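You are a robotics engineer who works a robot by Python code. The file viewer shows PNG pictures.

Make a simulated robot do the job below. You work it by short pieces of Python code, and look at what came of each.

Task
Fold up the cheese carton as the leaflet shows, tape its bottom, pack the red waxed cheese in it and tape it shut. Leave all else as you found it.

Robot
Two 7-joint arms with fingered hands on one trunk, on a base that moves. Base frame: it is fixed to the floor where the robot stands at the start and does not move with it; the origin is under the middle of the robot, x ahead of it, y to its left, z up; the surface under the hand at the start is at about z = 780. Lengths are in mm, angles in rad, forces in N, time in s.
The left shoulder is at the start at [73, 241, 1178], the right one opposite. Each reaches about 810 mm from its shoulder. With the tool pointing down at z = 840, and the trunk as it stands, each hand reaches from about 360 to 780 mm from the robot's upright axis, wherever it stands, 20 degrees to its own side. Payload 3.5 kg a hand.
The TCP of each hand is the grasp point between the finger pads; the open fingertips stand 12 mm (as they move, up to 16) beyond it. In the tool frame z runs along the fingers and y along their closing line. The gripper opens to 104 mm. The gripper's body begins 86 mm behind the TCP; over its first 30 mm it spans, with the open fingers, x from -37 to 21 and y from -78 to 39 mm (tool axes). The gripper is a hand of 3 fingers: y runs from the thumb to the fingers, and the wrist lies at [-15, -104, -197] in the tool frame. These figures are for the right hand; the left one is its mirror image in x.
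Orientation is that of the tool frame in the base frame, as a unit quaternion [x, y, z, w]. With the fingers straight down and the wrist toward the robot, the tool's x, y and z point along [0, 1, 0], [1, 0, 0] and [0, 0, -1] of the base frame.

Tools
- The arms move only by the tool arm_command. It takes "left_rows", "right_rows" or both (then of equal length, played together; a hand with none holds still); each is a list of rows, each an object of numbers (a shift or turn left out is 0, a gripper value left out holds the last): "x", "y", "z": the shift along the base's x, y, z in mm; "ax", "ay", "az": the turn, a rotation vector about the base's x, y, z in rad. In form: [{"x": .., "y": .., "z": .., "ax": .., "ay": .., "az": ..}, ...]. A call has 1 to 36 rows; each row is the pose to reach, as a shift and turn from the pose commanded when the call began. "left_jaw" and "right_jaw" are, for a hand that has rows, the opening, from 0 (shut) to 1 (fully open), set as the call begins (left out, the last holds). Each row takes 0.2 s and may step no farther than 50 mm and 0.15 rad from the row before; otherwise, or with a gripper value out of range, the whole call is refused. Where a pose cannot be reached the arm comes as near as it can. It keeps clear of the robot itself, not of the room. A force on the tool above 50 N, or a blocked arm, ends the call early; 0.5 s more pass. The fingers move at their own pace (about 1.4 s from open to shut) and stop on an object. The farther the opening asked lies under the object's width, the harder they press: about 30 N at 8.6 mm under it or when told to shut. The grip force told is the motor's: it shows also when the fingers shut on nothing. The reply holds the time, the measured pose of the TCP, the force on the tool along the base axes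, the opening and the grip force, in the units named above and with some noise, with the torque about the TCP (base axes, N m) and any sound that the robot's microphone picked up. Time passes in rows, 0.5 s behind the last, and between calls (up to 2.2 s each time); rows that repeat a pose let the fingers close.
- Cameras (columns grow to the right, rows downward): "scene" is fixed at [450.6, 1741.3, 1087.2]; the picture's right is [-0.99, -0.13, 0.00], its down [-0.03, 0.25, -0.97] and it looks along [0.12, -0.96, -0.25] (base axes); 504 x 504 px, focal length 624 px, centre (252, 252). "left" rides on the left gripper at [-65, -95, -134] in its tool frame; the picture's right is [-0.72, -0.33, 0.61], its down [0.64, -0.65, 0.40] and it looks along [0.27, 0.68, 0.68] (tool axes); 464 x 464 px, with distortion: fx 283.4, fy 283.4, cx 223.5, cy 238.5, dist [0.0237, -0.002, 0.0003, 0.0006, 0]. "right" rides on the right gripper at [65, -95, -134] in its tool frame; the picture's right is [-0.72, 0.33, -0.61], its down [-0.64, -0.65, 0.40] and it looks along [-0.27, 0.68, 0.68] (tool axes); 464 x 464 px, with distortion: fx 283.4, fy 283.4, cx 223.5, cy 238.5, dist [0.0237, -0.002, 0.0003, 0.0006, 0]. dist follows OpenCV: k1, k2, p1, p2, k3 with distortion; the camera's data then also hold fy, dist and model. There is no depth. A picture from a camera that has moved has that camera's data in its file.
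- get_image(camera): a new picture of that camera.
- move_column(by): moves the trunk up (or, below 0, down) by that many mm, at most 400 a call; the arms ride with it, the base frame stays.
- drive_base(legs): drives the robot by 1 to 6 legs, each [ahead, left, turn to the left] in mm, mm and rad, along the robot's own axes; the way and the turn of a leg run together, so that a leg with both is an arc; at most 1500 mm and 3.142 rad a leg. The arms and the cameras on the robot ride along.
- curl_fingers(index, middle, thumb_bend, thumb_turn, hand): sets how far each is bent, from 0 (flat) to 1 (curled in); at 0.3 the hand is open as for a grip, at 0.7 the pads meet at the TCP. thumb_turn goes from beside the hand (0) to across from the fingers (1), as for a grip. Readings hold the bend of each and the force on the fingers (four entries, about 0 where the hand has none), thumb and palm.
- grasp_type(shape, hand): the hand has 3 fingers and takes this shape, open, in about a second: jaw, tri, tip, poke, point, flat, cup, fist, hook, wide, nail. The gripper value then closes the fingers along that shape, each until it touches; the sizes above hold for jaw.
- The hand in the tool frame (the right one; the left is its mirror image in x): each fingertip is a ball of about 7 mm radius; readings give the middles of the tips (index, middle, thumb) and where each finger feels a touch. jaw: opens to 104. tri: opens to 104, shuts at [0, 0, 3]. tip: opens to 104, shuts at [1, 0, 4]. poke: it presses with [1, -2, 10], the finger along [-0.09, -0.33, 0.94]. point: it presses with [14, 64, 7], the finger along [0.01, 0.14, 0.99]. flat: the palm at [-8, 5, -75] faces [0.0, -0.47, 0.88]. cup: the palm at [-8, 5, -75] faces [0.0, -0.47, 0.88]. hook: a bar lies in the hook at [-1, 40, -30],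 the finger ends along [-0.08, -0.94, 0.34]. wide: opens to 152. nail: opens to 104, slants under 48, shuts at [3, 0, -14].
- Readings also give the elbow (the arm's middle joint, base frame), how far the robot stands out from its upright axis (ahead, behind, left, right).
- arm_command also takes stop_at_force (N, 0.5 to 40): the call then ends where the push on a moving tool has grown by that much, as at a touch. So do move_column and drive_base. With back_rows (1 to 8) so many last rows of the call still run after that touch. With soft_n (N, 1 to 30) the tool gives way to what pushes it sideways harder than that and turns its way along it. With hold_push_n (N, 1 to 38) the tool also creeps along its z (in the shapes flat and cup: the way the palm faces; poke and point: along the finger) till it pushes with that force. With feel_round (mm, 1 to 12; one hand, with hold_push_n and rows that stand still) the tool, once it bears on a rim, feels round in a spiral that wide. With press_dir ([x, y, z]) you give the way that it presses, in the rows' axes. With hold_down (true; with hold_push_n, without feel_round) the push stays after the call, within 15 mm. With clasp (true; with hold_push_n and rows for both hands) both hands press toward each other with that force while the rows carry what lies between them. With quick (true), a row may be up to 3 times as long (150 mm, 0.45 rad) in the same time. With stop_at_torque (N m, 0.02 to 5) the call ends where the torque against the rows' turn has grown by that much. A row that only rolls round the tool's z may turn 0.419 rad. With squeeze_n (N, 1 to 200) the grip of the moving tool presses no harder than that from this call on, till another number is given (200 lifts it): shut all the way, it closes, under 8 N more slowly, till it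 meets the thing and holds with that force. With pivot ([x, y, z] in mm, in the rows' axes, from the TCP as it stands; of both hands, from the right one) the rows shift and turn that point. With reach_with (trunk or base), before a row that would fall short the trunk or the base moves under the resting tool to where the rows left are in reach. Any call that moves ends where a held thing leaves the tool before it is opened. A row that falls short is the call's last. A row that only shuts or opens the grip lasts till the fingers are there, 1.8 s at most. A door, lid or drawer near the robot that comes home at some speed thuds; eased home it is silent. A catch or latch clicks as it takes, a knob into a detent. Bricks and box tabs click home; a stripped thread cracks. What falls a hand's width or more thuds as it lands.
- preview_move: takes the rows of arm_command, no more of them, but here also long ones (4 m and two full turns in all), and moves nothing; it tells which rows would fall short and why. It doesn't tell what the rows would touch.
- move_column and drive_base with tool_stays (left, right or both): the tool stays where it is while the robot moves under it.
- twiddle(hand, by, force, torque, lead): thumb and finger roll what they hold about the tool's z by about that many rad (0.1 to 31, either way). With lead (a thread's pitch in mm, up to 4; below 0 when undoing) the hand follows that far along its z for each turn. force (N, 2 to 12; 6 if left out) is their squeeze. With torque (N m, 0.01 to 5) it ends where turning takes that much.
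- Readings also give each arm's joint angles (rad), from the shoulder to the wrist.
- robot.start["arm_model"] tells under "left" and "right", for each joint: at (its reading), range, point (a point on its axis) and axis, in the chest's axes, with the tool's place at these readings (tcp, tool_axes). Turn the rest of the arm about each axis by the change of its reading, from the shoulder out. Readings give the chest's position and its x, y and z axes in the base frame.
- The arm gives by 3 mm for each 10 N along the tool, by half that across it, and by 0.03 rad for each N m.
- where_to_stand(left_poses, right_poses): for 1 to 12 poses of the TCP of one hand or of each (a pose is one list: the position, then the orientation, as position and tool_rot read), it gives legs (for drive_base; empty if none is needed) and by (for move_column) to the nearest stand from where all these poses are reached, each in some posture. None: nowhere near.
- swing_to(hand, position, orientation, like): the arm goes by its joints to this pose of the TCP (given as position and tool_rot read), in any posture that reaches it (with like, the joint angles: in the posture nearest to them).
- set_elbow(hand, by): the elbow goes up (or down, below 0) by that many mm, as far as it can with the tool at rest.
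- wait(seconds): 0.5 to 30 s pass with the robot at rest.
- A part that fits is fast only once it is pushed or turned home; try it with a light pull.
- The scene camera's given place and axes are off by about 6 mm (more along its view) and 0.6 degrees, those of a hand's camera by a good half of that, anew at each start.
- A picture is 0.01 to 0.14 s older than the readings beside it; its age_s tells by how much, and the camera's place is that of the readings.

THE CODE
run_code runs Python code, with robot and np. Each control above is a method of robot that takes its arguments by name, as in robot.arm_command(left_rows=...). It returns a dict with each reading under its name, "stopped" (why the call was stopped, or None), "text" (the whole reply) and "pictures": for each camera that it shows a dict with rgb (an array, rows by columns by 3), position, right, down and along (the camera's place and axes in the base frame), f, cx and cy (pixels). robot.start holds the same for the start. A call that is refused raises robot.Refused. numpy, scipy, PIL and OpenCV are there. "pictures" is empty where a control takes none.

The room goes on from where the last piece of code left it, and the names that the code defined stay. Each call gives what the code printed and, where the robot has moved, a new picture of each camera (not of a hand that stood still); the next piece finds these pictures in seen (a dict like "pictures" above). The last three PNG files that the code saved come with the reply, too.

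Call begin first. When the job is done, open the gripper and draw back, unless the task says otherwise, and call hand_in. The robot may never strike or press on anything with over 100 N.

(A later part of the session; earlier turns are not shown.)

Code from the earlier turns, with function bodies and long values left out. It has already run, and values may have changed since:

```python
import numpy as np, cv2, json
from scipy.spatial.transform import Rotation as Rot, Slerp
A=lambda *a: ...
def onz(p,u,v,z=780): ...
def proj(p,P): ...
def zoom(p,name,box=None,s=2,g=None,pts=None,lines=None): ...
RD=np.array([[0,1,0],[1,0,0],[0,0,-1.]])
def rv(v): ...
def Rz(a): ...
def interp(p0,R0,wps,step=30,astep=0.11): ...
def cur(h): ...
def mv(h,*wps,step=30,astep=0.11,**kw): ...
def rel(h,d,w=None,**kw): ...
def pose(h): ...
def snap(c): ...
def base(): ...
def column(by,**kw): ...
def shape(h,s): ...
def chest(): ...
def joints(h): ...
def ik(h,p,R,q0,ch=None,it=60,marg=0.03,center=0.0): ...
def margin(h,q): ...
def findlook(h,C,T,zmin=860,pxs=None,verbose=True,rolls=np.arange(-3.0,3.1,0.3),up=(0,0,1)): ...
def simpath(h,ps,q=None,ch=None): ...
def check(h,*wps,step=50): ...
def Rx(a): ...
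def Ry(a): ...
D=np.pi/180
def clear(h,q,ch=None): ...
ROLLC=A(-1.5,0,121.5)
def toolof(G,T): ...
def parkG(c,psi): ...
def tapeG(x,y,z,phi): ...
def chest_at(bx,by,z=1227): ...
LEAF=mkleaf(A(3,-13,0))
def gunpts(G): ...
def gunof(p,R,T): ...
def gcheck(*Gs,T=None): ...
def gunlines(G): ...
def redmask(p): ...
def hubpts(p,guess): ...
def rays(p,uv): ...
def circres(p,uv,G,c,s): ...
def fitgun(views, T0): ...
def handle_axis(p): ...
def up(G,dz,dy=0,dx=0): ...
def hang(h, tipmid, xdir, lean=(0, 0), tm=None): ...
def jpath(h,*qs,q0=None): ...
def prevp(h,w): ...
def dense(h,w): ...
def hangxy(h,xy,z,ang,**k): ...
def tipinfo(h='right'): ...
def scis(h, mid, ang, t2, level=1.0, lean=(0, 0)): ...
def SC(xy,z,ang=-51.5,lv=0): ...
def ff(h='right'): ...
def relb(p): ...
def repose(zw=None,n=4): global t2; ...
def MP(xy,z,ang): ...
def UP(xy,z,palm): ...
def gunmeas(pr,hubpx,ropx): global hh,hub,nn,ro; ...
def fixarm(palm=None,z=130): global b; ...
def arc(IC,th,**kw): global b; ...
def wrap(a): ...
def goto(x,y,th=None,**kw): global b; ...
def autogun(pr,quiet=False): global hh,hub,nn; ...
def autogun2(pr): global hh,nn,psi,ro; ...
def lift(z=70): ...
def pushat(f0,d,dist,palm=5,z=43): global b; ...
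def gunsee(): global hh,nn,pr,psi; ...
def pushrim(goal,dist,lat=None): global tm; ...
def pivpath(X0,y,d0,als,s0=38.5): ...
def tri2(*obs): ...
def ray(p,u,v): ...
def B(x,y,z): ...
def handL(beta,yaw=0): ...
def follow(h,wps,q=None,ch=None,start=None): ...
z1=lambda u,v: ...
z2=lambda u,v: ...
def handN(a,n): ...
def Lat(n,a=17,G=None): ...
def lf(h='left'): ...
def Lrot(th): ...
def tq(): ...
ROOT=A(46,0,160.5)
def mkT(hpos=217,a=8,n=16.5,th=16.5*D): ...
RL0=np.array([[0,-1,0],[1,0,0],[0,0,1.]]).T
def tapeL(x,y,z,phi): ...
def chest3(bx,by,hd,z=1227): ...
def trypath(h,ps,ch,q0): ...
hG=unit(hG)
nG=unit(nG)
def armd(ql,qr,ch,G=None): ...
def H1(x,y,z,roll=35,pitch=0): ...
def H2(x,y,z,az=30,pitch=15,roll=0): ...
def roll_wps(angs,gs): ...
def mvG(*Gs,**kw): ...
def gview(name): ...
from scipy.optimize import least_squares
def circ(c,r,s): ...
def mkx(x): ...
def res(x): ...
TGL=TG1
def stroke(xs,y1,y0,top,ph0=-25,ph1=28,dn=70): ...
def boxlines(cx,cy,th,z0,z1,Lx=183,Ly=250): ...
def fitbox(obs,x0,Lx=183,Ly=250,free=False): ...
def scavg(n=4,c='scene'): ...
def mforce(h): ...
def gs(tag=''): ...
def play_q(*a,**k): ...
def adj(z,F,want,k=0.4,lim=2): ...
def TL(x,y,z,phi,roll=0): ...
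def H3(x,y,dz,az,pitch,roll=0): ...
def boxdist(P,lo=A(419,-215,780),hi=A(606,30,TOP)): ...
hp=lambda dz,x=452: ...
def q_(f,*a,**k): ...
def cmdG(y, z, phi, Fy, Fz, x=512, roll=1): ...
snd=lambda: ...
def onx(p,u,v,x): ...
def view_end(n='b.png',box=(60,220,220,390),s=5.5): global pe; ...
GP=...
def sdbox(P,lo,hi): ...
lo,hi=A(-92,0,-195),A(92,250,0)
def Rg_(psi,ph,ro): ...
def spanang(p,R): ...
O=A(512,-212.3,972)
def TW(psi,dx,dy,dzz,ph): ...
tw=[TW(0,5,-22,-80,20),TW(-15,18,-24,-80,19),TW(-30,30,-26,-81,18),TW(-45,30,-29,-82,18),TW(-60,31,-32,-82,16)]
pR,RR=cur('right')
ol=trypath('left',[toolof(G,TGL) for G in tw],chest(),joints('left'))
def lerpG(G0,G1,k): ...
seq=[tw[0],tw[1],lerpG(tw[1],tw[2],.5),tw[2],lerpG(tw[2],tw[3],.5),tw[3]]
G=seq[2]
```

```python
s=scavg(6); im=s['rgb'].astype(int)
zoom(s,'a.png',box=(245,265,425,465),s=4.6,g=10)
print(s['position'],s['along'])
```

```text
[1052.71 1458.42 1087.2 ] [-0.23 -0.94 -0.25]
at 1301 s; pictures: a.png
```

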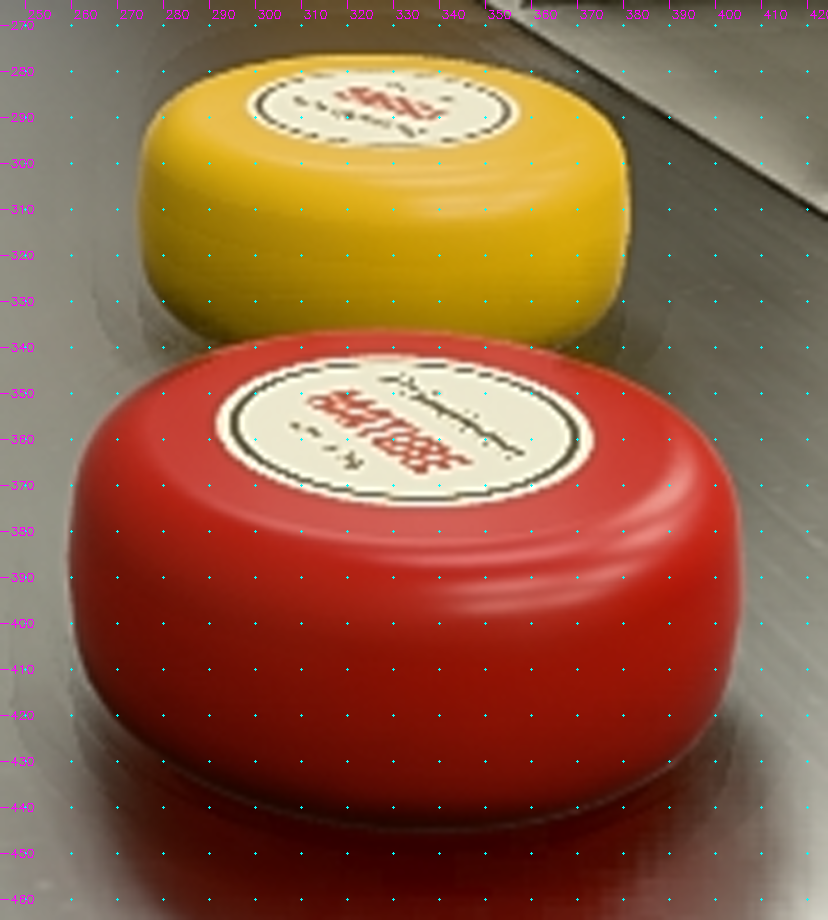

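```python
from scipy.spatial import ConvexHull
sil=np.array([(259.5,387),(263,364),(275,350),(295,340),(327,336),(360,340),(385,350),(400,364),(405.7,390),(401,416),(390,432),(365,442),(337,445),(305,441),(280,431),(265,414)])
def wheel(cx,cy,R,H,pw,z0=780):
    t=np.linspace(-np.pi/2,np.pi/2,41); r=R*np.abs(np.cos(t))**(2/pw); z=z0+H/2+H/2*np.sign(t)*np.abs(np.sin(t))**(2/pw)
    a=np.linspace(0,2*np.pi,72,endpoint=False)
    return np.stack([cx+np.outer(r,np.cos(a)).ravel(),cy+np.outer(r,np.sin(a)).ravel(),np.repeat(z,72)],1)
def hulld(Q,P):
    Q=Q[np.isfinite(Q).all(1)]; e=ConvexHull(Q).equations; return (P@e[:,:2].T+e[:,2]).max(1)
for off in ((-1,9.3),(-1,7),(0,0)):
    def r(x):
        o=list(hulld(proj(s,wheel(*x))+A(off),sil)); o+=list(proj(s,A(x[0],x[1],780+x[3]))[0]+A(off)-A(332.5,357)); return o
    f=least_squares(r,[834,920,70,65,3.5],diff_step=1e-3); print(off,np.round(f.x,1),np.round(np.abs(f.fun).max(),1))
```

```text
(-1, 9.3) [837.3 925.   70.7  65.1   5. ] 1.2
(-1, 7) [838.9 929.1  70.2  64.5   5. ] 1.2
(0, 0) [844.5 941.1  68.9  62.6   4.8] 1.2
at 1301 s; pictures: none, as the robot has not moved
```

```python
Gup=TL(470,60,1120,-10,0)
w=[TL(537,-200,1090,10,0),Gup]
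check('left',*[toolof(G,TGL) for G in w])
o=simpath('left',interp(*cur('left'),[toolof(G,TGL) for G in w],50,0.2)); print([armd(x[0],joints('right'),chest())[0] for x in o])
play_q(*w); gs()
o=findlook('right',A(300,-250,1170),A(490,-90,950),zmin=1040,pxs=[(150,130),(120,170),(90,230)])
p0,R0=cur('right'); w=[(A(340,-290,1060),R0),o]
check('right',*w)
```

```text
left maxerr 0.0 0.0 margin 0.54 clear leaf/table [356 397 185] q [ 1.37  0.76 -0.65  1.43  1.7  -0.74  1.18] elbow [  84.79  111.91 1175.45]
    every row is in reach
[202, 219, 235, 249, 269, 294, 320, 344, 361, 361, 361]
 rol [ 470.7   64.3 1121.7] dev [0.7 4.3 1.7] phi -9.5 Fe [-0.4  0.3 -0.5] Me [-0.03 -0.02  0.03] rxF [0.02 0.08 0.04] ff [19.5, 21.0, 30.4, 8.7] | R [-0.5 -0.4 -0.8] []
3.87 [ 453.13 -216.89 1088.38] [ 0.36  0.09 -0.93] (90, 230) -0.9 [ 1.38  0.28 -1.16  1.83  0.52 -1.41  0.74]
4.13 [ 442.9  -245.37 1066.26] [ 0.24 -0.08 -0.97] (120, 170) -0.9 [ 1.34  0.22 -1.09  1.79  0.57 -1.64  0.68]
4.17 [ 455.47 -198.78 1103.57] [ 0.48  0.01 -0.88] (90, 230) -1.2 [ 1.52  0.25 -1.27  1.76  0.61 -1.32  0.53]
right maxerr 0.0 0.0 margin 0.24 clear leaf/table [462 248  98] q [ 1.16  0.15 -0.9   1.83  0.35 -1.52  0.49] elbow [ 310.85 -551.67 1087.95]
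    every row is in reach
at 1305 s; pictures: scene, left
```

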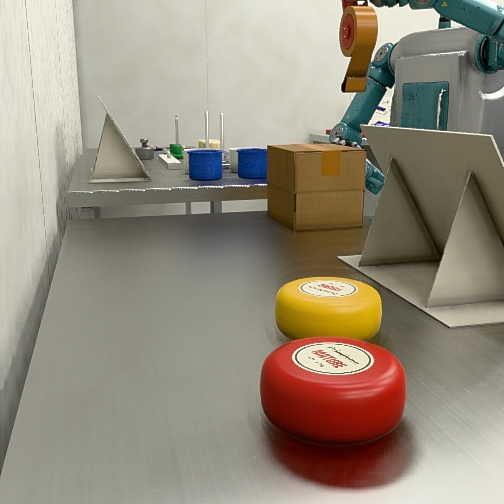

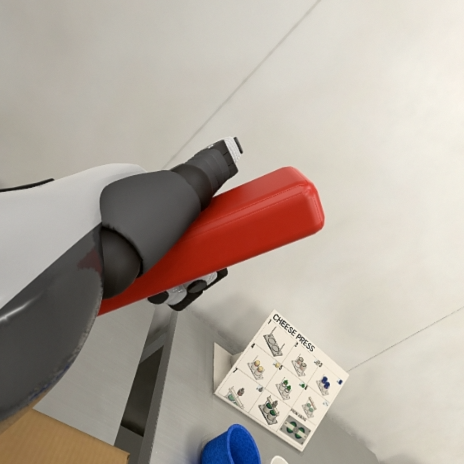

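```python
q_(mv,'right',*w)
p=scavg(3,'right'); zoom(p,'a.png',box=(0,30,260,400),s=2.5,g=20); ptop1=p
```

```text
at 1309 s; pictures: scene, right, a.png
```

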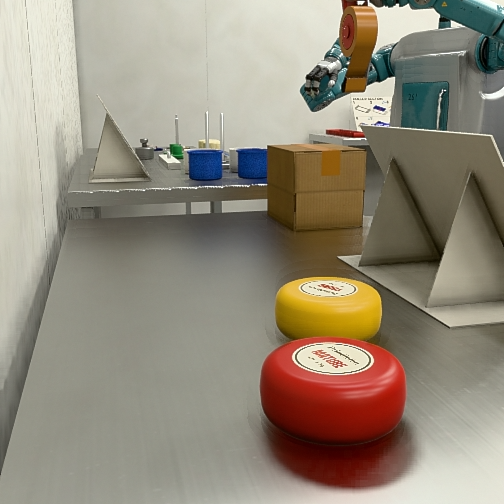

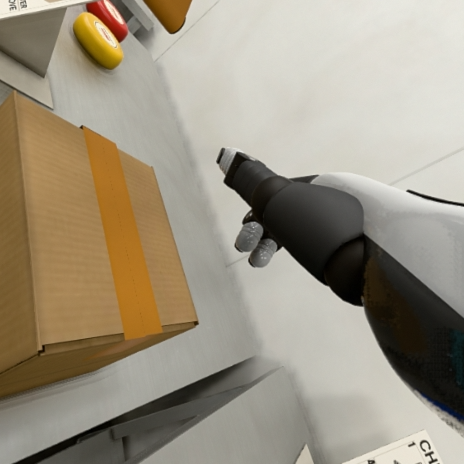

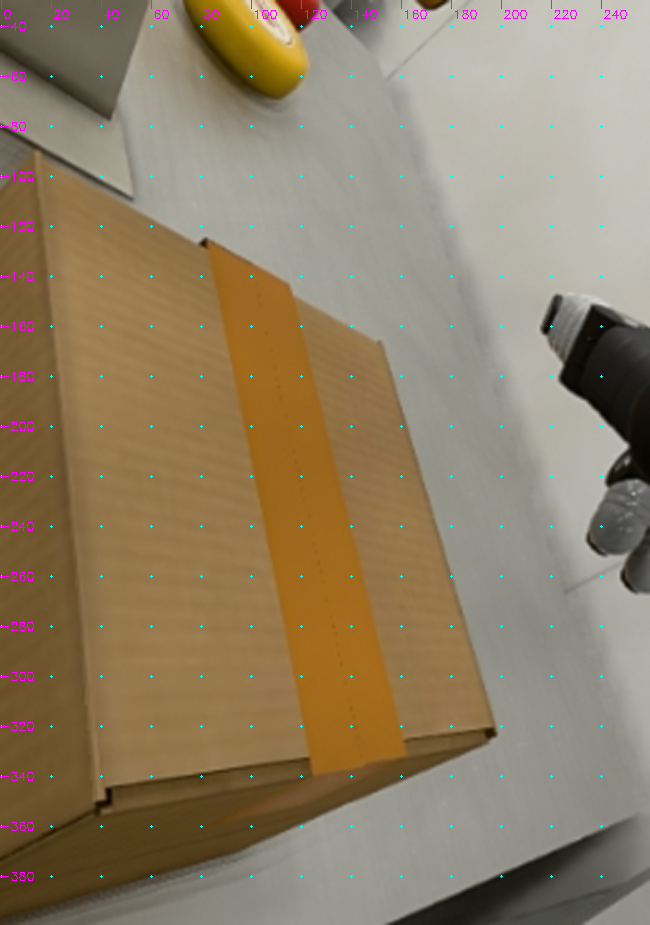

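```python
def t2g(v,T=None):
    T=T or TGL; g=T[0]+T[1]@A(v); return np.round([g@hG,g@nG,g[1]])
for nm,v in [('tcp',[0,0,0]),('palm',[0,5,-75]),('palm x+',[28,5,-75]),('knuckle x+',[24,45,-65]),('heel x+',[28,-35,-110]),('body',[37,-20,-116]),('wrist',[15,-104,-197]),('cam',[-65,-95,-134]),('idx',[-6,-9,-48]),('mid',[11,-5,-53]),('thumb',[-50,49,-42]),('open idx',[-8,34,-18]),('open mid',[10,38.5,-9])]:
    print(nm,t2g(v))
def PK(xe,y,gam=180,he=175,z=809):
    # point of the handle axis at h=he lies on x=xe
    R=Rz((gam+61.4)*D)@np.array([[1,0,0],[0,0,1],[0,-1,0]]).T
    return A(xe,y,z)-R@(hG*he-nG*36.5),R
G=PK(345,150); print(G, toolof(G,TGL))
ql=joints('left')
for bx,by,hd in((-150,-100,0),(-250,-100,0),(-200,0,0),(-200,-200,15),(-300,0,0)):
  for z in(1000,920):
    ch=chest3(bx,by,hd*D,z); out=[]
    for gam in(165,180,195):
        G=PK(345,150,gam); G0=(A(330,150,1000),Rx(-10*D)@RL0)
        ps=interp(*toolof(G0,TGL),[toolof((G[0]+A(0,0,60),G[1]),TGL),toolof(G,TGL)],80,0.3)
        q=A(1.1,0.5,-0.6,1.7,0.8,-0.8,1.8)
        for p,R in ps: q,e,ea,pts=ik('left',p,R,q,ch,center=0.1,it=35)
        out.append((gam,int(e+100*ea),round(margin('left',q),2),np.round(pts[3]).tolist()))
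    print((bx,by,hd,z),np.round(ch[0]),out)
```

```text
tcp [240.  22.  23.]
palm [218. -45.  -3.]
palm x+ [191. -36.  -4.]
knuckle x+ [191. -44.  37.]
heel x+ [188. -52. -55.]
body [175. -60. -44.]
wrist [ 187. -106. -152.]
cam [ 279.  -80. -116.]
idx [233. -19.  -4.]
mid [215. -19.  -3.]
thumb [267. -49.  53.]
open idx [237.  -9.  47.]
open mid [221.   3.  54.]
(array([520.06, 113.78, 809.  ]), array([[-0.48,  0.  , -0.88],
       [-0.88,  0.  ,  0.48],
       [ 0.  ,  1.  ,  0.  ]])) (array([280.33,  91.66, 832.23]), array([[ 0.95,  0.16, -0.28],
       [-0.32,  0.37, -0.87],
       [-0.04,  0.91,  0.41]]))
(-150, -100, 0, 1000) [ -62. -100. 1000.] [(165, 0, 0.05, [95.0, 270.0, 758.0]), (180, 0, 0.21, [76.0, 277.0, 752.0]), (195, 0, 0.38, [56.0, 275.0, 742.0])]
(-150, -100, 0, 920) [ -62. -100.  920.] [(165, 0, 0.3, [90.0, 309.0, 701.0]), (180, 0, 0.45, [73.0, 315.0, 696.0]), (195, 0, 0.62, [53.0, 308.0, 682.0])]
(-250, -100, 0, 1000) [-162. -100. 1000.] [(165, 31, 0.03, [49.0, 207.0, 770.0]), (180, 15, 0.03, [67.0, 209.0, 787.0]), (195, 0, 0.1, [70.0, 211.0, 791.0])]
(-250, -100, 0, 920) [-162. -100.  920.] [(165, 0, 0.05, [85.0, 238.0, 741.0]), (180, 0, 0.25, [66.0, 259.0, 730.0]), (195, 0, 0.44, [47.0, 266.0, 715.0])]
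(-200, 0, 0, 1000) [-112.    0. 1000.] [(165, 0, 0.05, [108.0, 293.0, 774.0]), (180, 0, 0.24, [87.0, 303.0, 759.0]), (195, 0, 0.42, [64.0, 300.0, 742.0])]
(-200, 0, 0, 920) [-112.    0.  920.] [(165, 0, 0.34, [103.0, 339.0, 706.0]), (180, 0, 0.52, [83.0, 341.0, 690.0]), (195, 0, 0.7, [59.0, 326.0, 668.0])]
(-200, -200, 15, 1000) [-115. -177. 1000.] [(165, 77, 0.03, [7.0, 158.0, 761.0]), (180, 59, 0.03, [18.0, 164.0, 772.0]), (195, 46, 0.03, [84.0, 131.0, 828.0])]
(-200, -200, 15, 920) [-115. -177.  920.] [(165, 119, 0.03, [53.0, 182.0, 736.0]), (180, 14, 0.03, [72.0, 147.0, 739.0]), (195, 0, 0.22, [50.0, 198.0, 744.0])]
(-300, 0, 0, 1000) [-212.    0. 1000.] [(165, 55, 0.03, [47.0, 255.0, 810.0]), (180, 40, 0.03, [66.0, 215.0, 840.0]), (195, 27, 0.03, [66.0, 214.0, 839.0])]
(-300, 0, 0, 920) [-212.    0.  920.] [(165, 37, 0.03, [83.0, 221.0, 790.0]), (180, 2, 0.04, [79.0, 230.0, 781.0]), (195, 0, 0.36, [54.0, 267.0, 741.0])]
at 1309 s; pictures: none, as the robot has not moved
```

```python
def PK2(xe,y,gam=196,xt=58,z=809):
    # table edge x=xe lies xt beyond the hand's mid-plane at the palm
    R=Rz((gam+61.4)*D)@np.array([[1,0,0],[0,0,1],[0,-1,0]]).T
    G=(A(0,0,z),R); p,Q=toolof(G,TGL); c=p+Q@A(xt,-20,-110)
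    return A(xe-c[0],y-(R@ROLLC)[1],z),R
G=PK2(345,170); hub=G[0]+G[1]@ROLLC; print('roller',G[0],'hub',hub,'com',G[0]+G[1]@A(16.5,0,135),'hend',G[0]+G[1]@(ROOT+130*hG)); print(toolof(G,TGL))
qr=joints('right')
for bx,by,hd in((-150,-50,0),(-200,0,0),(-200,80,0),(-150,50,0),(-250,50,0),(-200,150,-15)):
  for z in(1040,980):
    ch=chest3(bx,by,hd*D,z)
    G0=(A(330,150,1000),Rx(-10*D)@RL0)
    ps=interp(*toolof(G0,TGL),[toolof((G[0]+A(0,0,60),G[1]),TGL),toolof(G,TGL)],80,0.3)
    q=A(1.1,0.5,-0.6,1.7,0.8,-0.8,1.8)
    for p,R in ps: q,e,ea,pts=ik('left',p,R,q,ch,center=0.1,it=35)
    out=[]
    for yaw in(30,55):
        q2,e2,ea2,pts2=ik('right',A(hub[0],hub[1],828),Rz(yaw*D)@RD,A(1,0.3,-0.9,1.8,0.3,-1.5,0.5),ch,center=0.2)
        out.append((yaw,int(e2+100*ea2),round(margin('right',q2),2),armd(q,q2,ch)[0],np.round(pts2[3]).tolist()))
    print((bx,by,hd,z),int(e+100*ea),round(margin('left',q),2),out)
```

```text
roller [509.2  142.03 809.  ] hub [390.96 170.   809.  ] com [373.86 155.38 809.  ] hend [217.63  96.12 809.  ]
(array([284.87,  54.68, 832.23]), array([[ 1.  ,  0.05, -0.03],
       [-0.05,  0.4 , -0.91],
       [-0.04,  0.91,  0.41]]))
(-150, -50, 0, 1040) 0 0.36 [(30, 0, 0.06, -6, [231.0, -163.0, 1003.0]), (55, 0, 0.12, 9, [235.0, -180.0, 988.0])]
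(-150, -50, 0, 980) 0 0.57 [(30, 0, 0.06, -6, [232.0, -162.0, 991.0]), (55, 0, 0.11, 9, [239.0, -178.0, 971.0])]
(-200, 0, 0, 1040) 0 0.31 [(30, 0, 0.17, -6, [190.0, -146.0, 983.0]), (55, 0, 0.21, 9, [194.0, -157.0, 982.0])]
(-200, 0, 0, 980) 0 0.55 [(30, 0, 0.17, -6, [194.0, -144.0, 965.0]), (55, 0, 0.2, 9, [198.0, -154.0, 961.0])]
(-200, 80, 0, 1040) 0 0.33 [(30, 0, 0.43, -6, [198.0, -142.0, 951.0]), (55, 0, 0.46, 9, [199.0, -153.0, 953.0])]
(-200, 80, 0, 980) 0 0.48 [(30, 0, 0.43, -6, [208.0, -142.0, 939.0]), (55, 0, 0.46, 9, [207.0, -151.0, 934.0])]
(-150, 50, 0, 1040) 0 0.45 [(30, 0, 0.39, -6, [248.0, -160.0, 955.0]), (55, 0, 0.44, 9, [248.0, -176.0, 949.0])]
(-150, 50, 0, 980) 0 0.58 [(30, 0, 0.39, -6, [258.0, -160.0, 950.0]), (55, 0, 0.44, 9, [257.0, -175.0, 936.0])]
(-250, 50, 0, 1040) 8 0.12 [(30, 0, 0.25, -2, [146.0, -119.0, 978.0]), (55, 0, 0.25, 14, [148.0, -121.0, 985.0])]
(-250, 50, 0, 980) 0 0.44 [(30, 0, 0.24, -6, [151.0, -117.0, 957.0]), (55, 0, 0.24, 9, [151.0, -117.0, 961.0])]
(-200, 150, -15, 1040) 0 0.49 [(30, 0, 0.24, -6, [138.0, -112.0, 974.0]), (55, 0, 0.23, 9, [139.0, -110.0, 980.0])]
(-200, 150, -15, 980) 0 0.52 [(30, 0, 0.23, -6, [144.0, -112.0, 957.0]), (55, 0, 0.22, 9, [144.0, -109.0, 958.0])]
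at 1309 s; pictures: none, as the robot has not moved
```

```python
q_(goto,-230,-385,0)
print(gunof(*pose('left'),TGL)[0],pose('right')[0])
Gt=TL(290,-240,1090,-10,0)
check('left',toolof(Gt,TGL)); 
o=simpath('left',interp(*cur('left'),[toolof(Gt,TGL)],50,0.2)); print([armd(x[0],joints('right'),chest(),Gt) for x in o])
play_q(Gt)
q_(goto,-215,80,0)
print(base(),gunof(*pose('left'),TGL)[0],pose('right')[0])
p=scavg(2,'right'); zoom(p,'a.png',s=2,g=20,lines=[(A(345,-280,780),A(345,500,780))])
```

```text
[ 420.14  -97.07 1119.6 ] [ 327.72 -359.83 1088.4 ]
left maxerr 0.0 0.0 margin 0.33 clear leaf/table [484 490 276] q [ 1.29  0.65 -0.81  2.19  0.46 -1.06  2.44] elbow [  74.82   23.44 1144.22]
    every row is in reach
[(181, 51), (143, 51), (108, 51), (74, 51)]
[-216.16   76.82   -0.  ] [ 301.77  221.93 1090.54] [ 340.26  100.39 1088.8 ]
at 1316 s; pictures: scene, right, left, a.png
```

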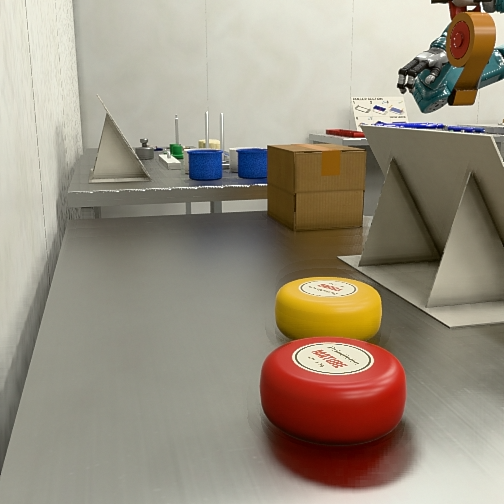

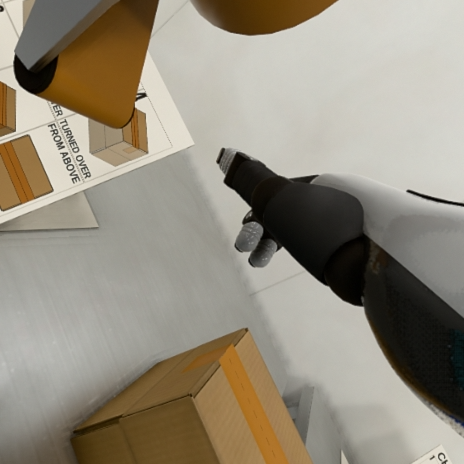

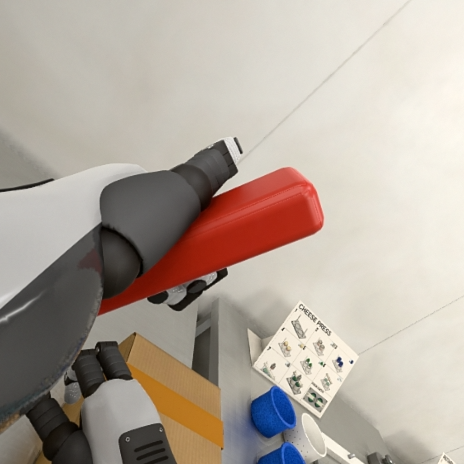

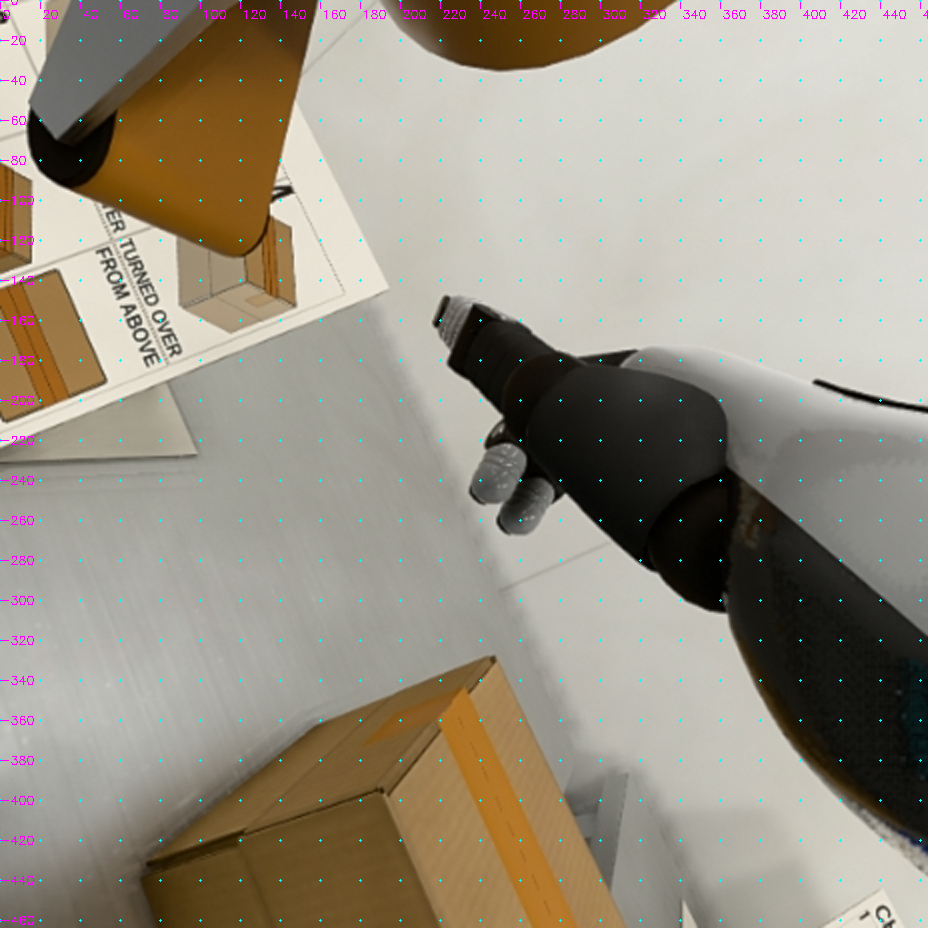

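```python
q_(rel,'right',[-30,-120,0])
o=findlook('right',A(130,-110,960),A(345,170,760),zmin=860,pxs=[(150,130),(120,170),(90,230),(110,300)])
check('right',o)
q_(mv,'right',o)
p=scavg(2,'right'); pE1=p; zoom(p,'a.png',s=2,g=20,lines=[(A(345,-280,780),A(345,500,780))])
```

```text
1.59 [285.58 -68.92 887.11] [ 0.48 -0.09 -0.87] (150, 130) -1.2 [ 0.77  0.86 -1.07  2.04  0.5  -0.77 -0.02]
1.79 [285.74 -47.56 904.75] [ 0.54  0.05 -0.84] (120, 170) -1.2 [ 0.76  0.89 -1.07  2.04  0.53 -0.58 -0.05]
1.92 [290.99 -54.99 912.44] [ 0.66 -0.14 -0.74] (150, 130) -1.5 [ 0.82  0.85 -1.14  2.11  0.33 -0.79 -0.12]
right maxerr 0.0 0.0 margin 0.33 clear leaf/table [325 999 116] q [ 0.81  0.87 -1.12  2.03  0.49 -0.76  0.03] elbow [  -6.49 -377.03 1068.14]
    every row is in reach
at 1319 s; pictures: scene, right, a.png
```

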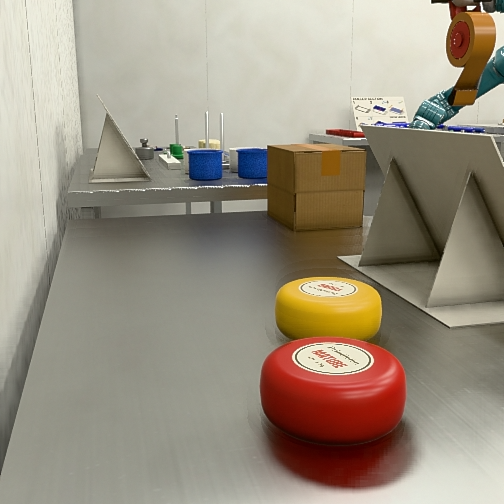

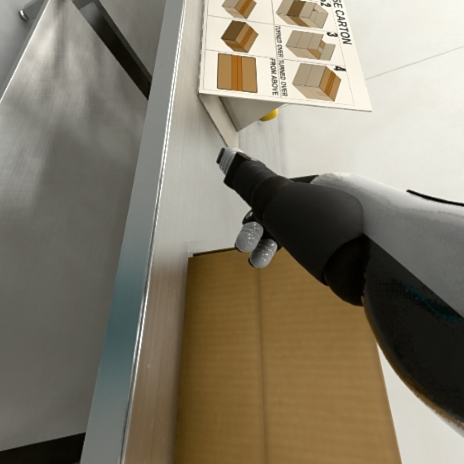

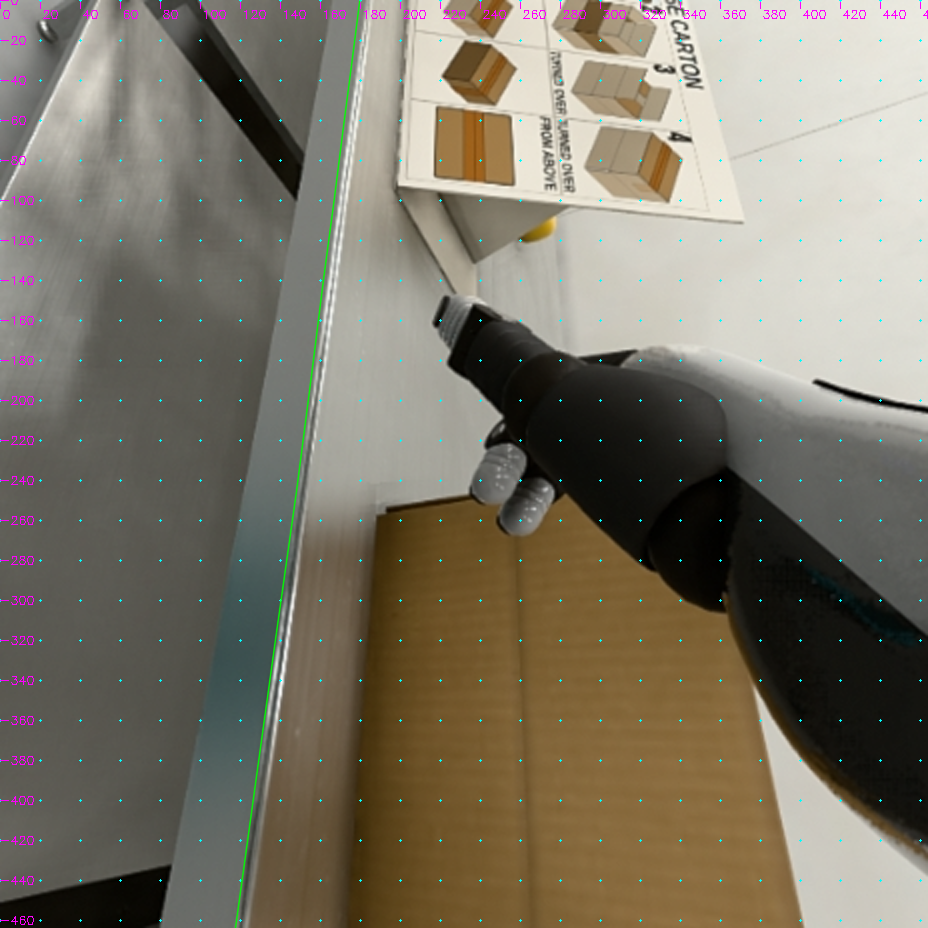

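```python
for u,v in((181,10),(167,130),(153,230),(138,350),(123,460)): print(np.round(onz(p,u,v,778),1))
print('box corner',onz(p,188,256,780),'leaflet corner',onz(p,198,93,783))
XE=349
G=PK2(XE,195,196,47); hub=G[0]+G[1]@ROLLC; print('roller',G[0],'hub',hub,'com',G[0]+G[1]@A(16.5,0,135))
Gh=(G[0]+A(-40,0,200),G[1])
ch=chest3(*base(),1020)
for nm,chh in(('now',chest()),('low',ch)):
    ps=interp(*cur('left'),[toolof(Gh,TGL)],40,0.15)
    o=simpath('left',ps,ch=chh); print(nm,[(int(x[1]+100*x[2]),round(margin('left',x[0]),1)) for x in o]); print(o[-1][0],o[-1][3][3])
gp=[gunpts(gunof(p_,R_,TGL)) for p_,R_ in ps]
print('gun-leaflet',[int(LEAF.query(g)[0].min()) for g in gp],'gun zmin',[int(g[:,2].min()) for g in gp],'gun ymin',[int(g[:,1].min()) for g in gp])
```

```text
[355.  434.8 778. ]
[355.9 171.6 778. ]
[353.1  25.  778. ]
[353.9 -95.9 778. ]
[ 353.5 -175.2  778. ]
box corner [426.56  20.81 780.  ] leaflet corner [418.64 310.81 783.  ]
roller [524.18 167.03 809.  ] hub [405.94 195.   809.  ] com [388.83 180.38 809.  ]
now [(0, 0.3), (0, 0.3), (0, 0.3), (0, 0.4), (0, 0.5), (0, 0.5), (0, 0.5), (0, 0.5), (0, 0.5), (0, 0.4), (0, 0.2)]
[ 0.75 -0.03 -0.58  0.56 -0.14  1.77  1.12] [ 44.6  293.05 995.17]
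low [(0, 0.5), (0, 0.3), (0, 0.3), (0, 0.2), (0, 0.2), (0, 0.3), (0, 0.3), (0, 0.4), (0, 0.6), (0, 0.5), (0, 0.5)]
[ 0.7   0.14 -0.48  1.7  -0.19  0.9   1.38] [ 47.69 346.13 756.97]
gun-leaflet [206, 180, 159, 143, 132, 127, 125, 124, 126, 122, 121] gun zmin [1060, 1034, 1013, 997, 985, 977, 973, 972, 974, 978, 981] gun ymin [160, 157, 153, 149, 145, 141, 138, 134, 130, 126, 122]
at 1319 s; pictures: none, as the robot has not moved
```

```python
XE=351
q_(column,-195,tool_stays='both'); print(chest()[0],pose('right')[0]); gs()
G=PK2(XE,195,196,47); Gh=(G[0]+A(-30,0,200),G[1]); GPARK=G
check('left',toolof(Gh,TGL))
ps=interp(*cur('left'),[toolof(Gh,TGL)],40,0.15); o=simpath('left',ps); print([armd(x[0],joints('right'),chest(),gunof(*t,TGL)) for x,t in zip(o,ps)])
```

```text
[-103.7    78.67 1031.7 ] [284.41 -70.28 886.6 ]
 rol [ 301.6  221.5 1090.8] dev [0. 0. 0.] phi -10.0 Fe [-0.4  0.1  0.8] Me [-0.03 -0.05 -0.02] rxF [0.11 0.1  0.03] ff [19.1, 20.2, 29.1, 8.7] | R [-0.4  0.3  0.5] []
left maxerr 0.0 0.0 margin 0.14 clear leaf/table [106 999 141] q [ 0.69  0.06 -0.4   1.73 -0.35  0.93  1.48] elbow [ 50.72 326.62 754.44]
    every row is in reach
[(319, 255), (293, 249), (266, 245), (241, 233), (217, 223), (196, 215), (175, 208), (156, 202), (139, 182), (124, 162), (110, 147)]
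at 1323 s; pictures: scene
```

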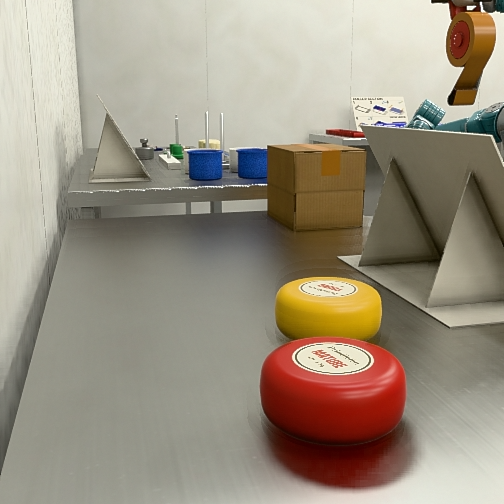

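```python
Gh=(G[0]+A(25,-15,215),G[1]); G0=TL(380,190,1090,-10,0)
check('left',toolof(G0,TGL),toolof(Gh,TGL))
play_q(G0); gs()
T0,T1=toolof(G0,TGL),toolof(Gh,TGL)
for k in(.35,.7,1):
    q_(mv,'left',lerpG(T0,T1,k),astep=0.07,hold=2); gs(k); lf()
p=snap('right'); zoom(p,'a.png',s=2,lines=gunlines(gunof(*pose('left'),TGL)))
```

```text
left maxerr 0.0 0.0 margin 0.43 clear leaf/table [82 21 90] q [ 0.89  0.05 -0.46  1.47 -0.23  0.98  1.4 ] elbow [103.06 320.71 787.51]
    every row is in reach
 rol [ 380.8  191.2 1090.6] dev [0.8 1.2 0.6] phi -10.0 Fe [-0.9  1.1  0.1] Me [-0.03 -0.02  0.  ] rxF [0.25 0.19 0.06] ff [19.2, 20.3, 29.1, 9.0] | R [-0.3  0.4  0.2] []
0.35 rol [ 472.   176.9 1016.5] dev [-1.1 -0.2 -0.9] phi -12.6 Fe [-0.4 -0.1 -0.2] Me [-0.06  0.02  0.01] rxF [-0.05  0.1   0.02] ff [19.1, 21.0, 28.7, 10.3] | R [ 0.  0. -0.] []
left ff [19.1, 21.0, 0.0, 0.1, 28.7, 10.3] F [ 0.2 -0.5 -4.1] M [-0.48  0.12  0.01] tips(x,a,n) [[-6.6, -2.8, 30.0], [10.9, -1.9, 24.9], [-50.1, 53.3, 6.8]] touch [[-6.6, -3.5, 27.9], [8.5, -2.4, 21.4], [-20.4, -7.9, 8.8]] w 1.1
0.7 rol [ 539.   164.2 1001.5] dev [ 0.6  0.8 -3.2] phi -24.1 Fe [-0.4 -0.  -0.3] Me [-0.07 -0.02 -0.02] rxF [-0.03  0.11  0.03] ff [19.1, 21.7, 27.6, 12.3] | R [-0.1 -0.2 -0.1] []
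left ff [19.1, 21.7, 0.0, 0.0, 27.6, 12.3] F [ 0.2  0.1 -4.4] M [-0.48  0.25 -0.02] tips(x,a,n) [[-6.6, -2.8, 30.0], [10.9, -1.9, 24.9], [-50.1, 53.3, 6.8]] touch [[-6.9, -3.2, 28.2], [9.1, -2.9, 20.9], [-20.9, -7.2, 9.9]] w 1.1
1 rol [ 552.1  152.3 1021.3] dev [ 0.9  0.2 -2.7] phi -88.3 Fe [-0.1  0.1 -0.2] Me [-0.06  0.04  0.01] rxF [-0.01  0.04  0.02] ff [18.8, 21.1, 25.8, 14.1] | R [0.1 0.  0.1] []
left ff [18.8, 21.1, 0.0, 0.0, 25.8, 14.1] F [-0.4 -0.8 -4.4] M [-0.47  0.4   0.01] tips(x,a,n) [[-6.6, -2.8, 30.0], [10.8, -2.1, 23.3], [-50.1, 53.3, 6.8]] touch [[-6.6, -3.6, 27.3], [8.9, -3.1, 20.8], [-21.7, -8.3, 10.2]] w 1.0
at 1330 s; pictures: scene, left, a.png
```

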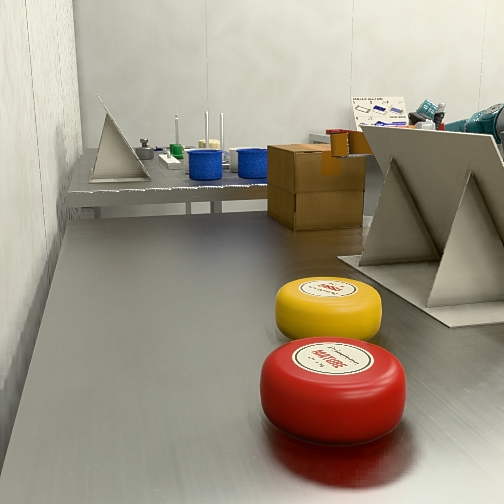

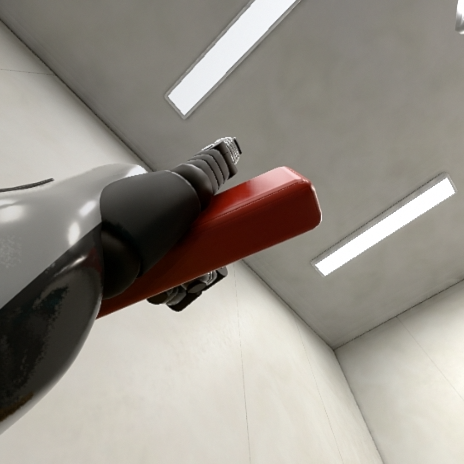

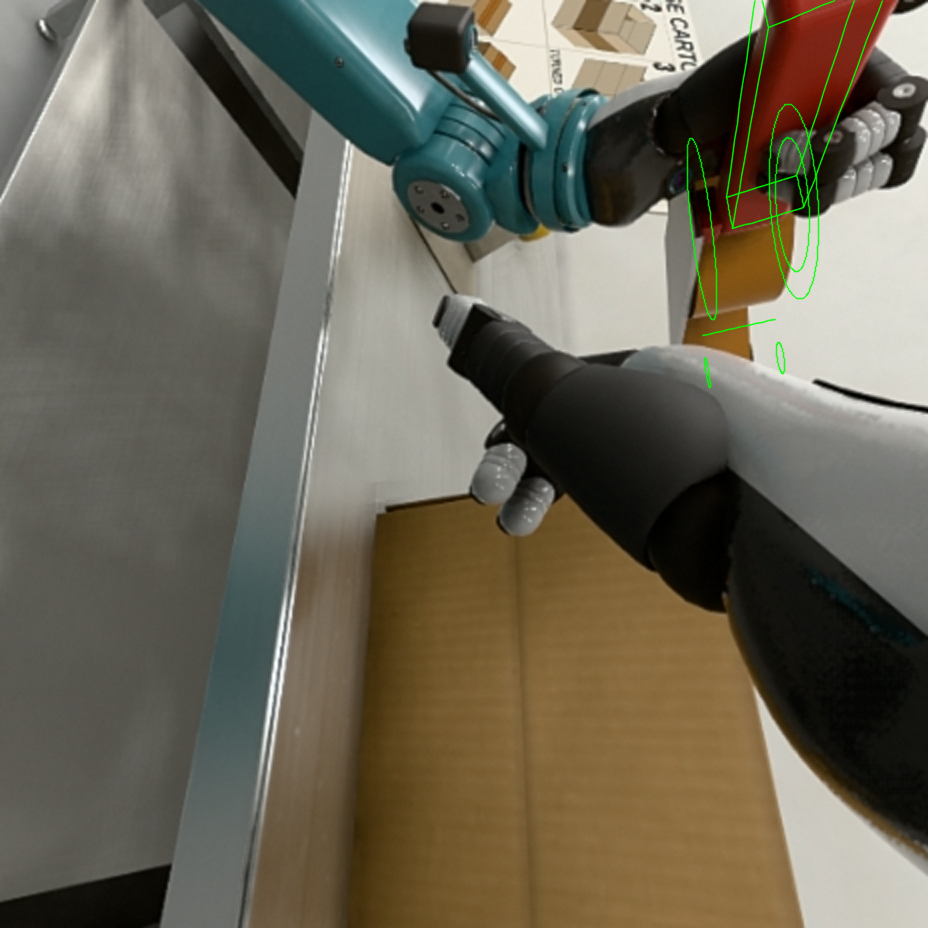

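```python
G=GPARK
w=[(G[0]+A(-28,0,215),G[1]),(G[0]+A(-28,0,45),G[1])]
check('left',*[toolof(g,TGL) for g in w])
play_q(w[0]); r=play_q(w[1],step=15,stop_at_force=5); gs()
p=scavg(2,'right'); zoom(p,'a.png',box=(60,0,300,240),s=4,g=20,lines=gunlines(gunof(*pose('left'),TGL)))
```

```text
left maxerr 0.0 0.0 margin 0.35 clear leaf/table [ 86  33 114] q [ 0.66  0.12 -0.55  1.27 -0.18  1.39  1.17] elbow [ 41.05 337.88 746.7 ]
    every row is in reach
 rol [498.6 168.  853.5] dev [ 0.4  1.  -0.5] phi -90.5 Fe [0.  0.1 0.6] Me [-0.08  0.06  0.  ] rxF [ 0.06 -0.15  0.02] ff [18.9, 21.3, 25.6, 14.6] | R [ 0.5 -0.2  0.3] []
at 1339 s; pictures: scene, left, a.png
```

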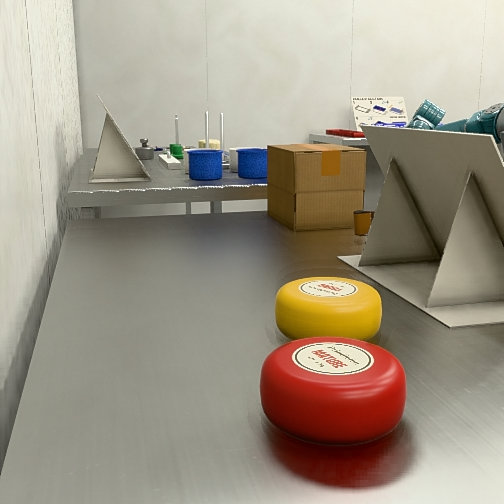

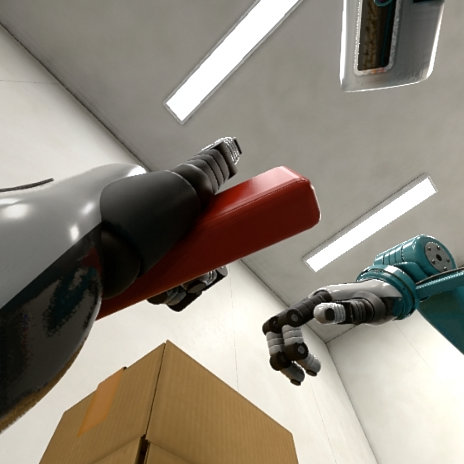

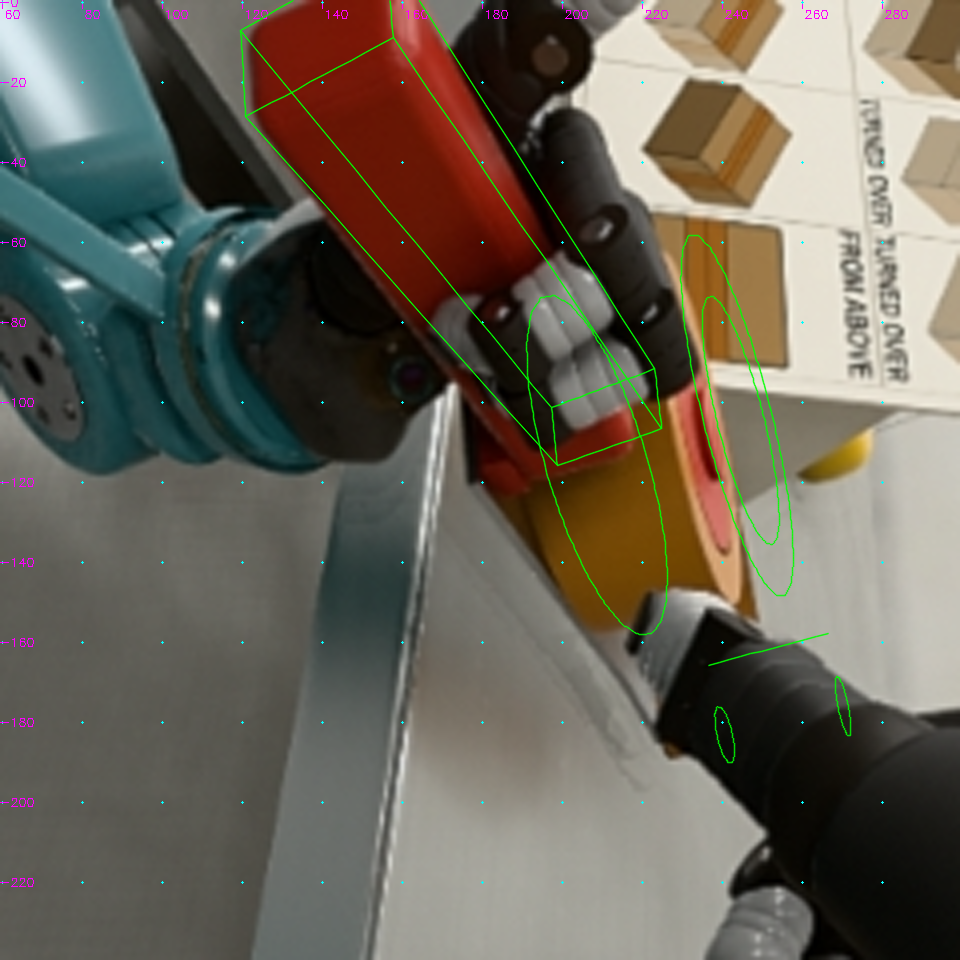

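```python
for d in ([-14,0,30],[-10,0,20],[-7,0,12],[-4,0,6],[-2,0,2]):
    r=play_q((G[0]+A(d),G[1]),step=4,hold=3,stop_at_force=6); Fe,Me=gs(d)
    if r['stopped'] or Fe[2]>4: break
p=scavg(2,'right'); zoom(p,'a.png',box=(60,0,300,240),s=4,g=20,lines=gunlines(gunof(*pose('left'),TGL)))
```

```text
[-14, 0, 30] rol [512.7 168.2 839.9] dev [0.5 1.2 0.9] phi -90.9 Fe [ 0.  -0.   0.3] Me [ 0.02 -0.05 -0.01] rxF [ 0.03 -0.07 -0.  ] ff [19.1, 21.4, 25.5, 14.8] | R [ 0.  -0.2  0.1] []
[-10, 0, 20] rol [516.  167.8 831.9] dev [-0.2  0.8  2.9] phi -92.7 Fe [-0.7 -0.1  2.2] Me [ 0.2  -0.43  0.09] rxF [ 0.19 -0.47  0.05] ff [19.6, 21.0, 24.9, 15.7] | R [-0.1  0.3 -0.1] []
[-7, 0, 12] rol [519.2 168.3 826.9] dev [0.1 1.2 5.9] phi -94.2 Fe [-1.3  0.2  3.4] Me [ 0.25 -0.68  0.11] rxF [ 0.31 -0.74  0.17] ff [20.0, 20.3, 24.4, 16.2] | R [ 0.  -0.   0.1] []
[-4, 0, 6] rol [522.8 167.9 822.3] dev [0.7 0.9 7.3] phi -95.7 Fe [-1.2  0.1  4. ] Me [ 0.37 -0.85  0.13] rxF [ 0.36 -0.87  0.14] ff [20.2, 19.8, 23.7, 16.5] | R [ 0.1 -0.1 -0.1] []
[-2, 0, 2] rol [524.8 169.1 820.5] dev [0.6 2.1 9.5] phi -95.2 Fe [-2.4  0.9  9.1] Me [ 0.69 -0.75  0.21] rxF [ 0.83 -2.01  0.42] ff [19.9, 19.7, 24.1, 17.1] | R [ 0.1  0.1 -0.1] []
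at 1346 s; pictures: scene, left, a.png
```

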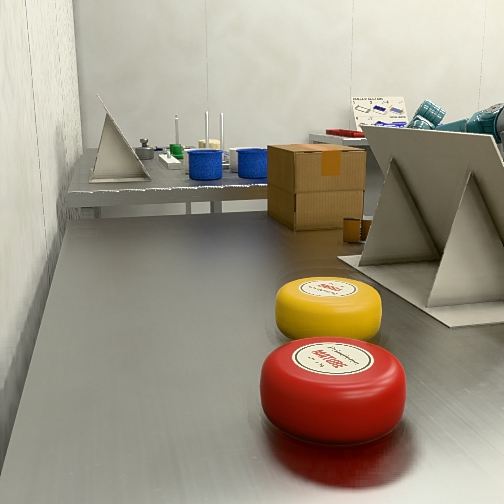

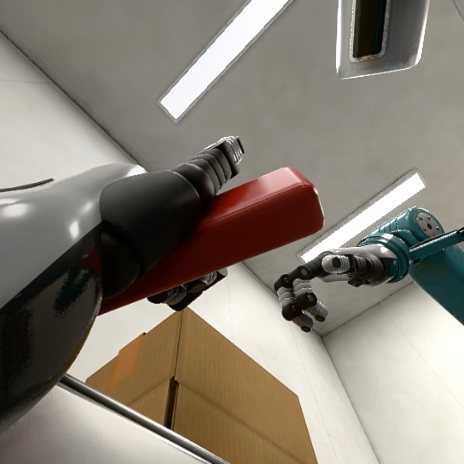

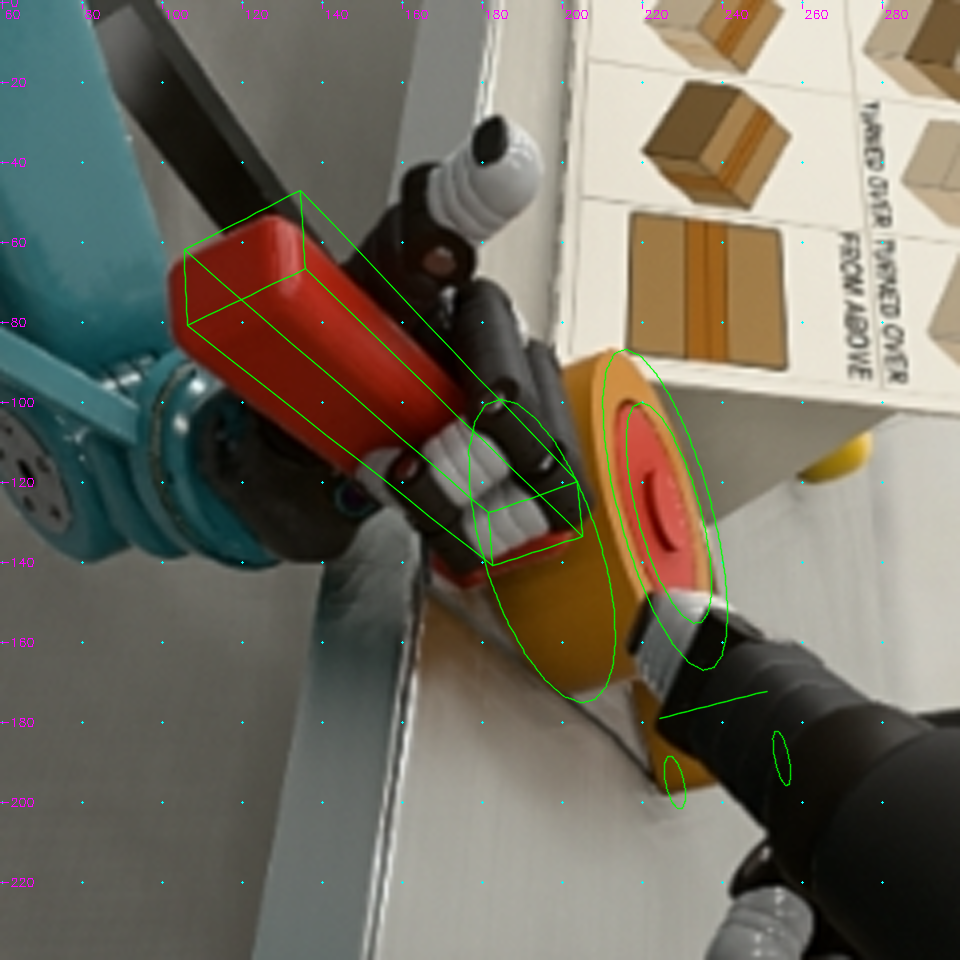

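```python
hubm=onz(p,225,127,839); print('hub',hubm, 'rim',onz(p,211,87,834),onz(p,236,168,834))
r=play_q((G[0]+A(-3,0,5.5),G[1]),step=2,hold=3); gs()
Rr=Rz(60*D)@RD
w=[(A(280,-60,980),Rz(30*D)@Ry(-15*D)@RD),(A(330,100,960),Rr)]
check('right',*w)
q_(mv,'right',w[0]); shape('right','wide')
w2=[(A(340,130,950),Rr),(A(hubm[0],hubm[1],900),Rr)]
check('right',*w2)
o=simpath('right',interp(*cur('right'),w2+[(A(hubm[0],hubm[1],828),Rr)],40,0.2)); print([(armd(joints('left'),x[0],chest())[0],clear('right',x[0])) for x in o])
```

```text
hub [406.25 200.68 839.  ] rim [368.01 238.63 834.  ] [462.86 171.89 834.  ]
 rol [523.4 169.5 820.7] dev [0.3 2.5 6.2] phi -95.3 Fe [0.4 0.7 3.2] Me [ 0.32 -0.84  0.03] rxF [ 0.3  -0.73  0.11] ff [20.4, 20.2, 23.3, 17.5] | R [-0.1  0.1  0. ] []
right maxerr 0.0 0.0 margin 0.04 clear leaf/table [177 212  68] q [ 1.95  0.36 -1.21  1.67  1.5  -1.32  0.29] elbow [ 206.27 -243.51 1052.71]
    every row is in reach
right p [281.61 -60.39 980.8 ] F [ 0.72  0.47 -0.5 ] M [-0.01  0.    0.03] w 127.6 gf 0.1 ff [0.1, 0.1, 0.1, 0.0, 0.0, 0.0]  
   stops so far : 1
[[6.3, 79.7, -13.9], [-11.1, 79.6, -10.6], [7.9, -77.2, -8.6]]
right maxerr 0.0 0.0 margin 0.25 clear leaf/table [ 39 152  56] q [ 1.9  -0.04 -1.3   1.07  1.42 -1.17  0.04] elbow [ 216.05 -124.23 1033.5 ]
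    every row is in reach
[(172, (317, 999, 105)), (146, (280, 999, 91)), (125, (245, 999, 78)), (109, (211, 212, 67)), (99, (178, 207, 67)), (97, (146, 202, 76)), (75, (110, 185, 72)), (61, (75, 169, 69)), (55, (39, 152, 56)), (30, (30, 116, 37)), (13, (27, 80, 27))]
at 1350 s; pictures: scene, right
```

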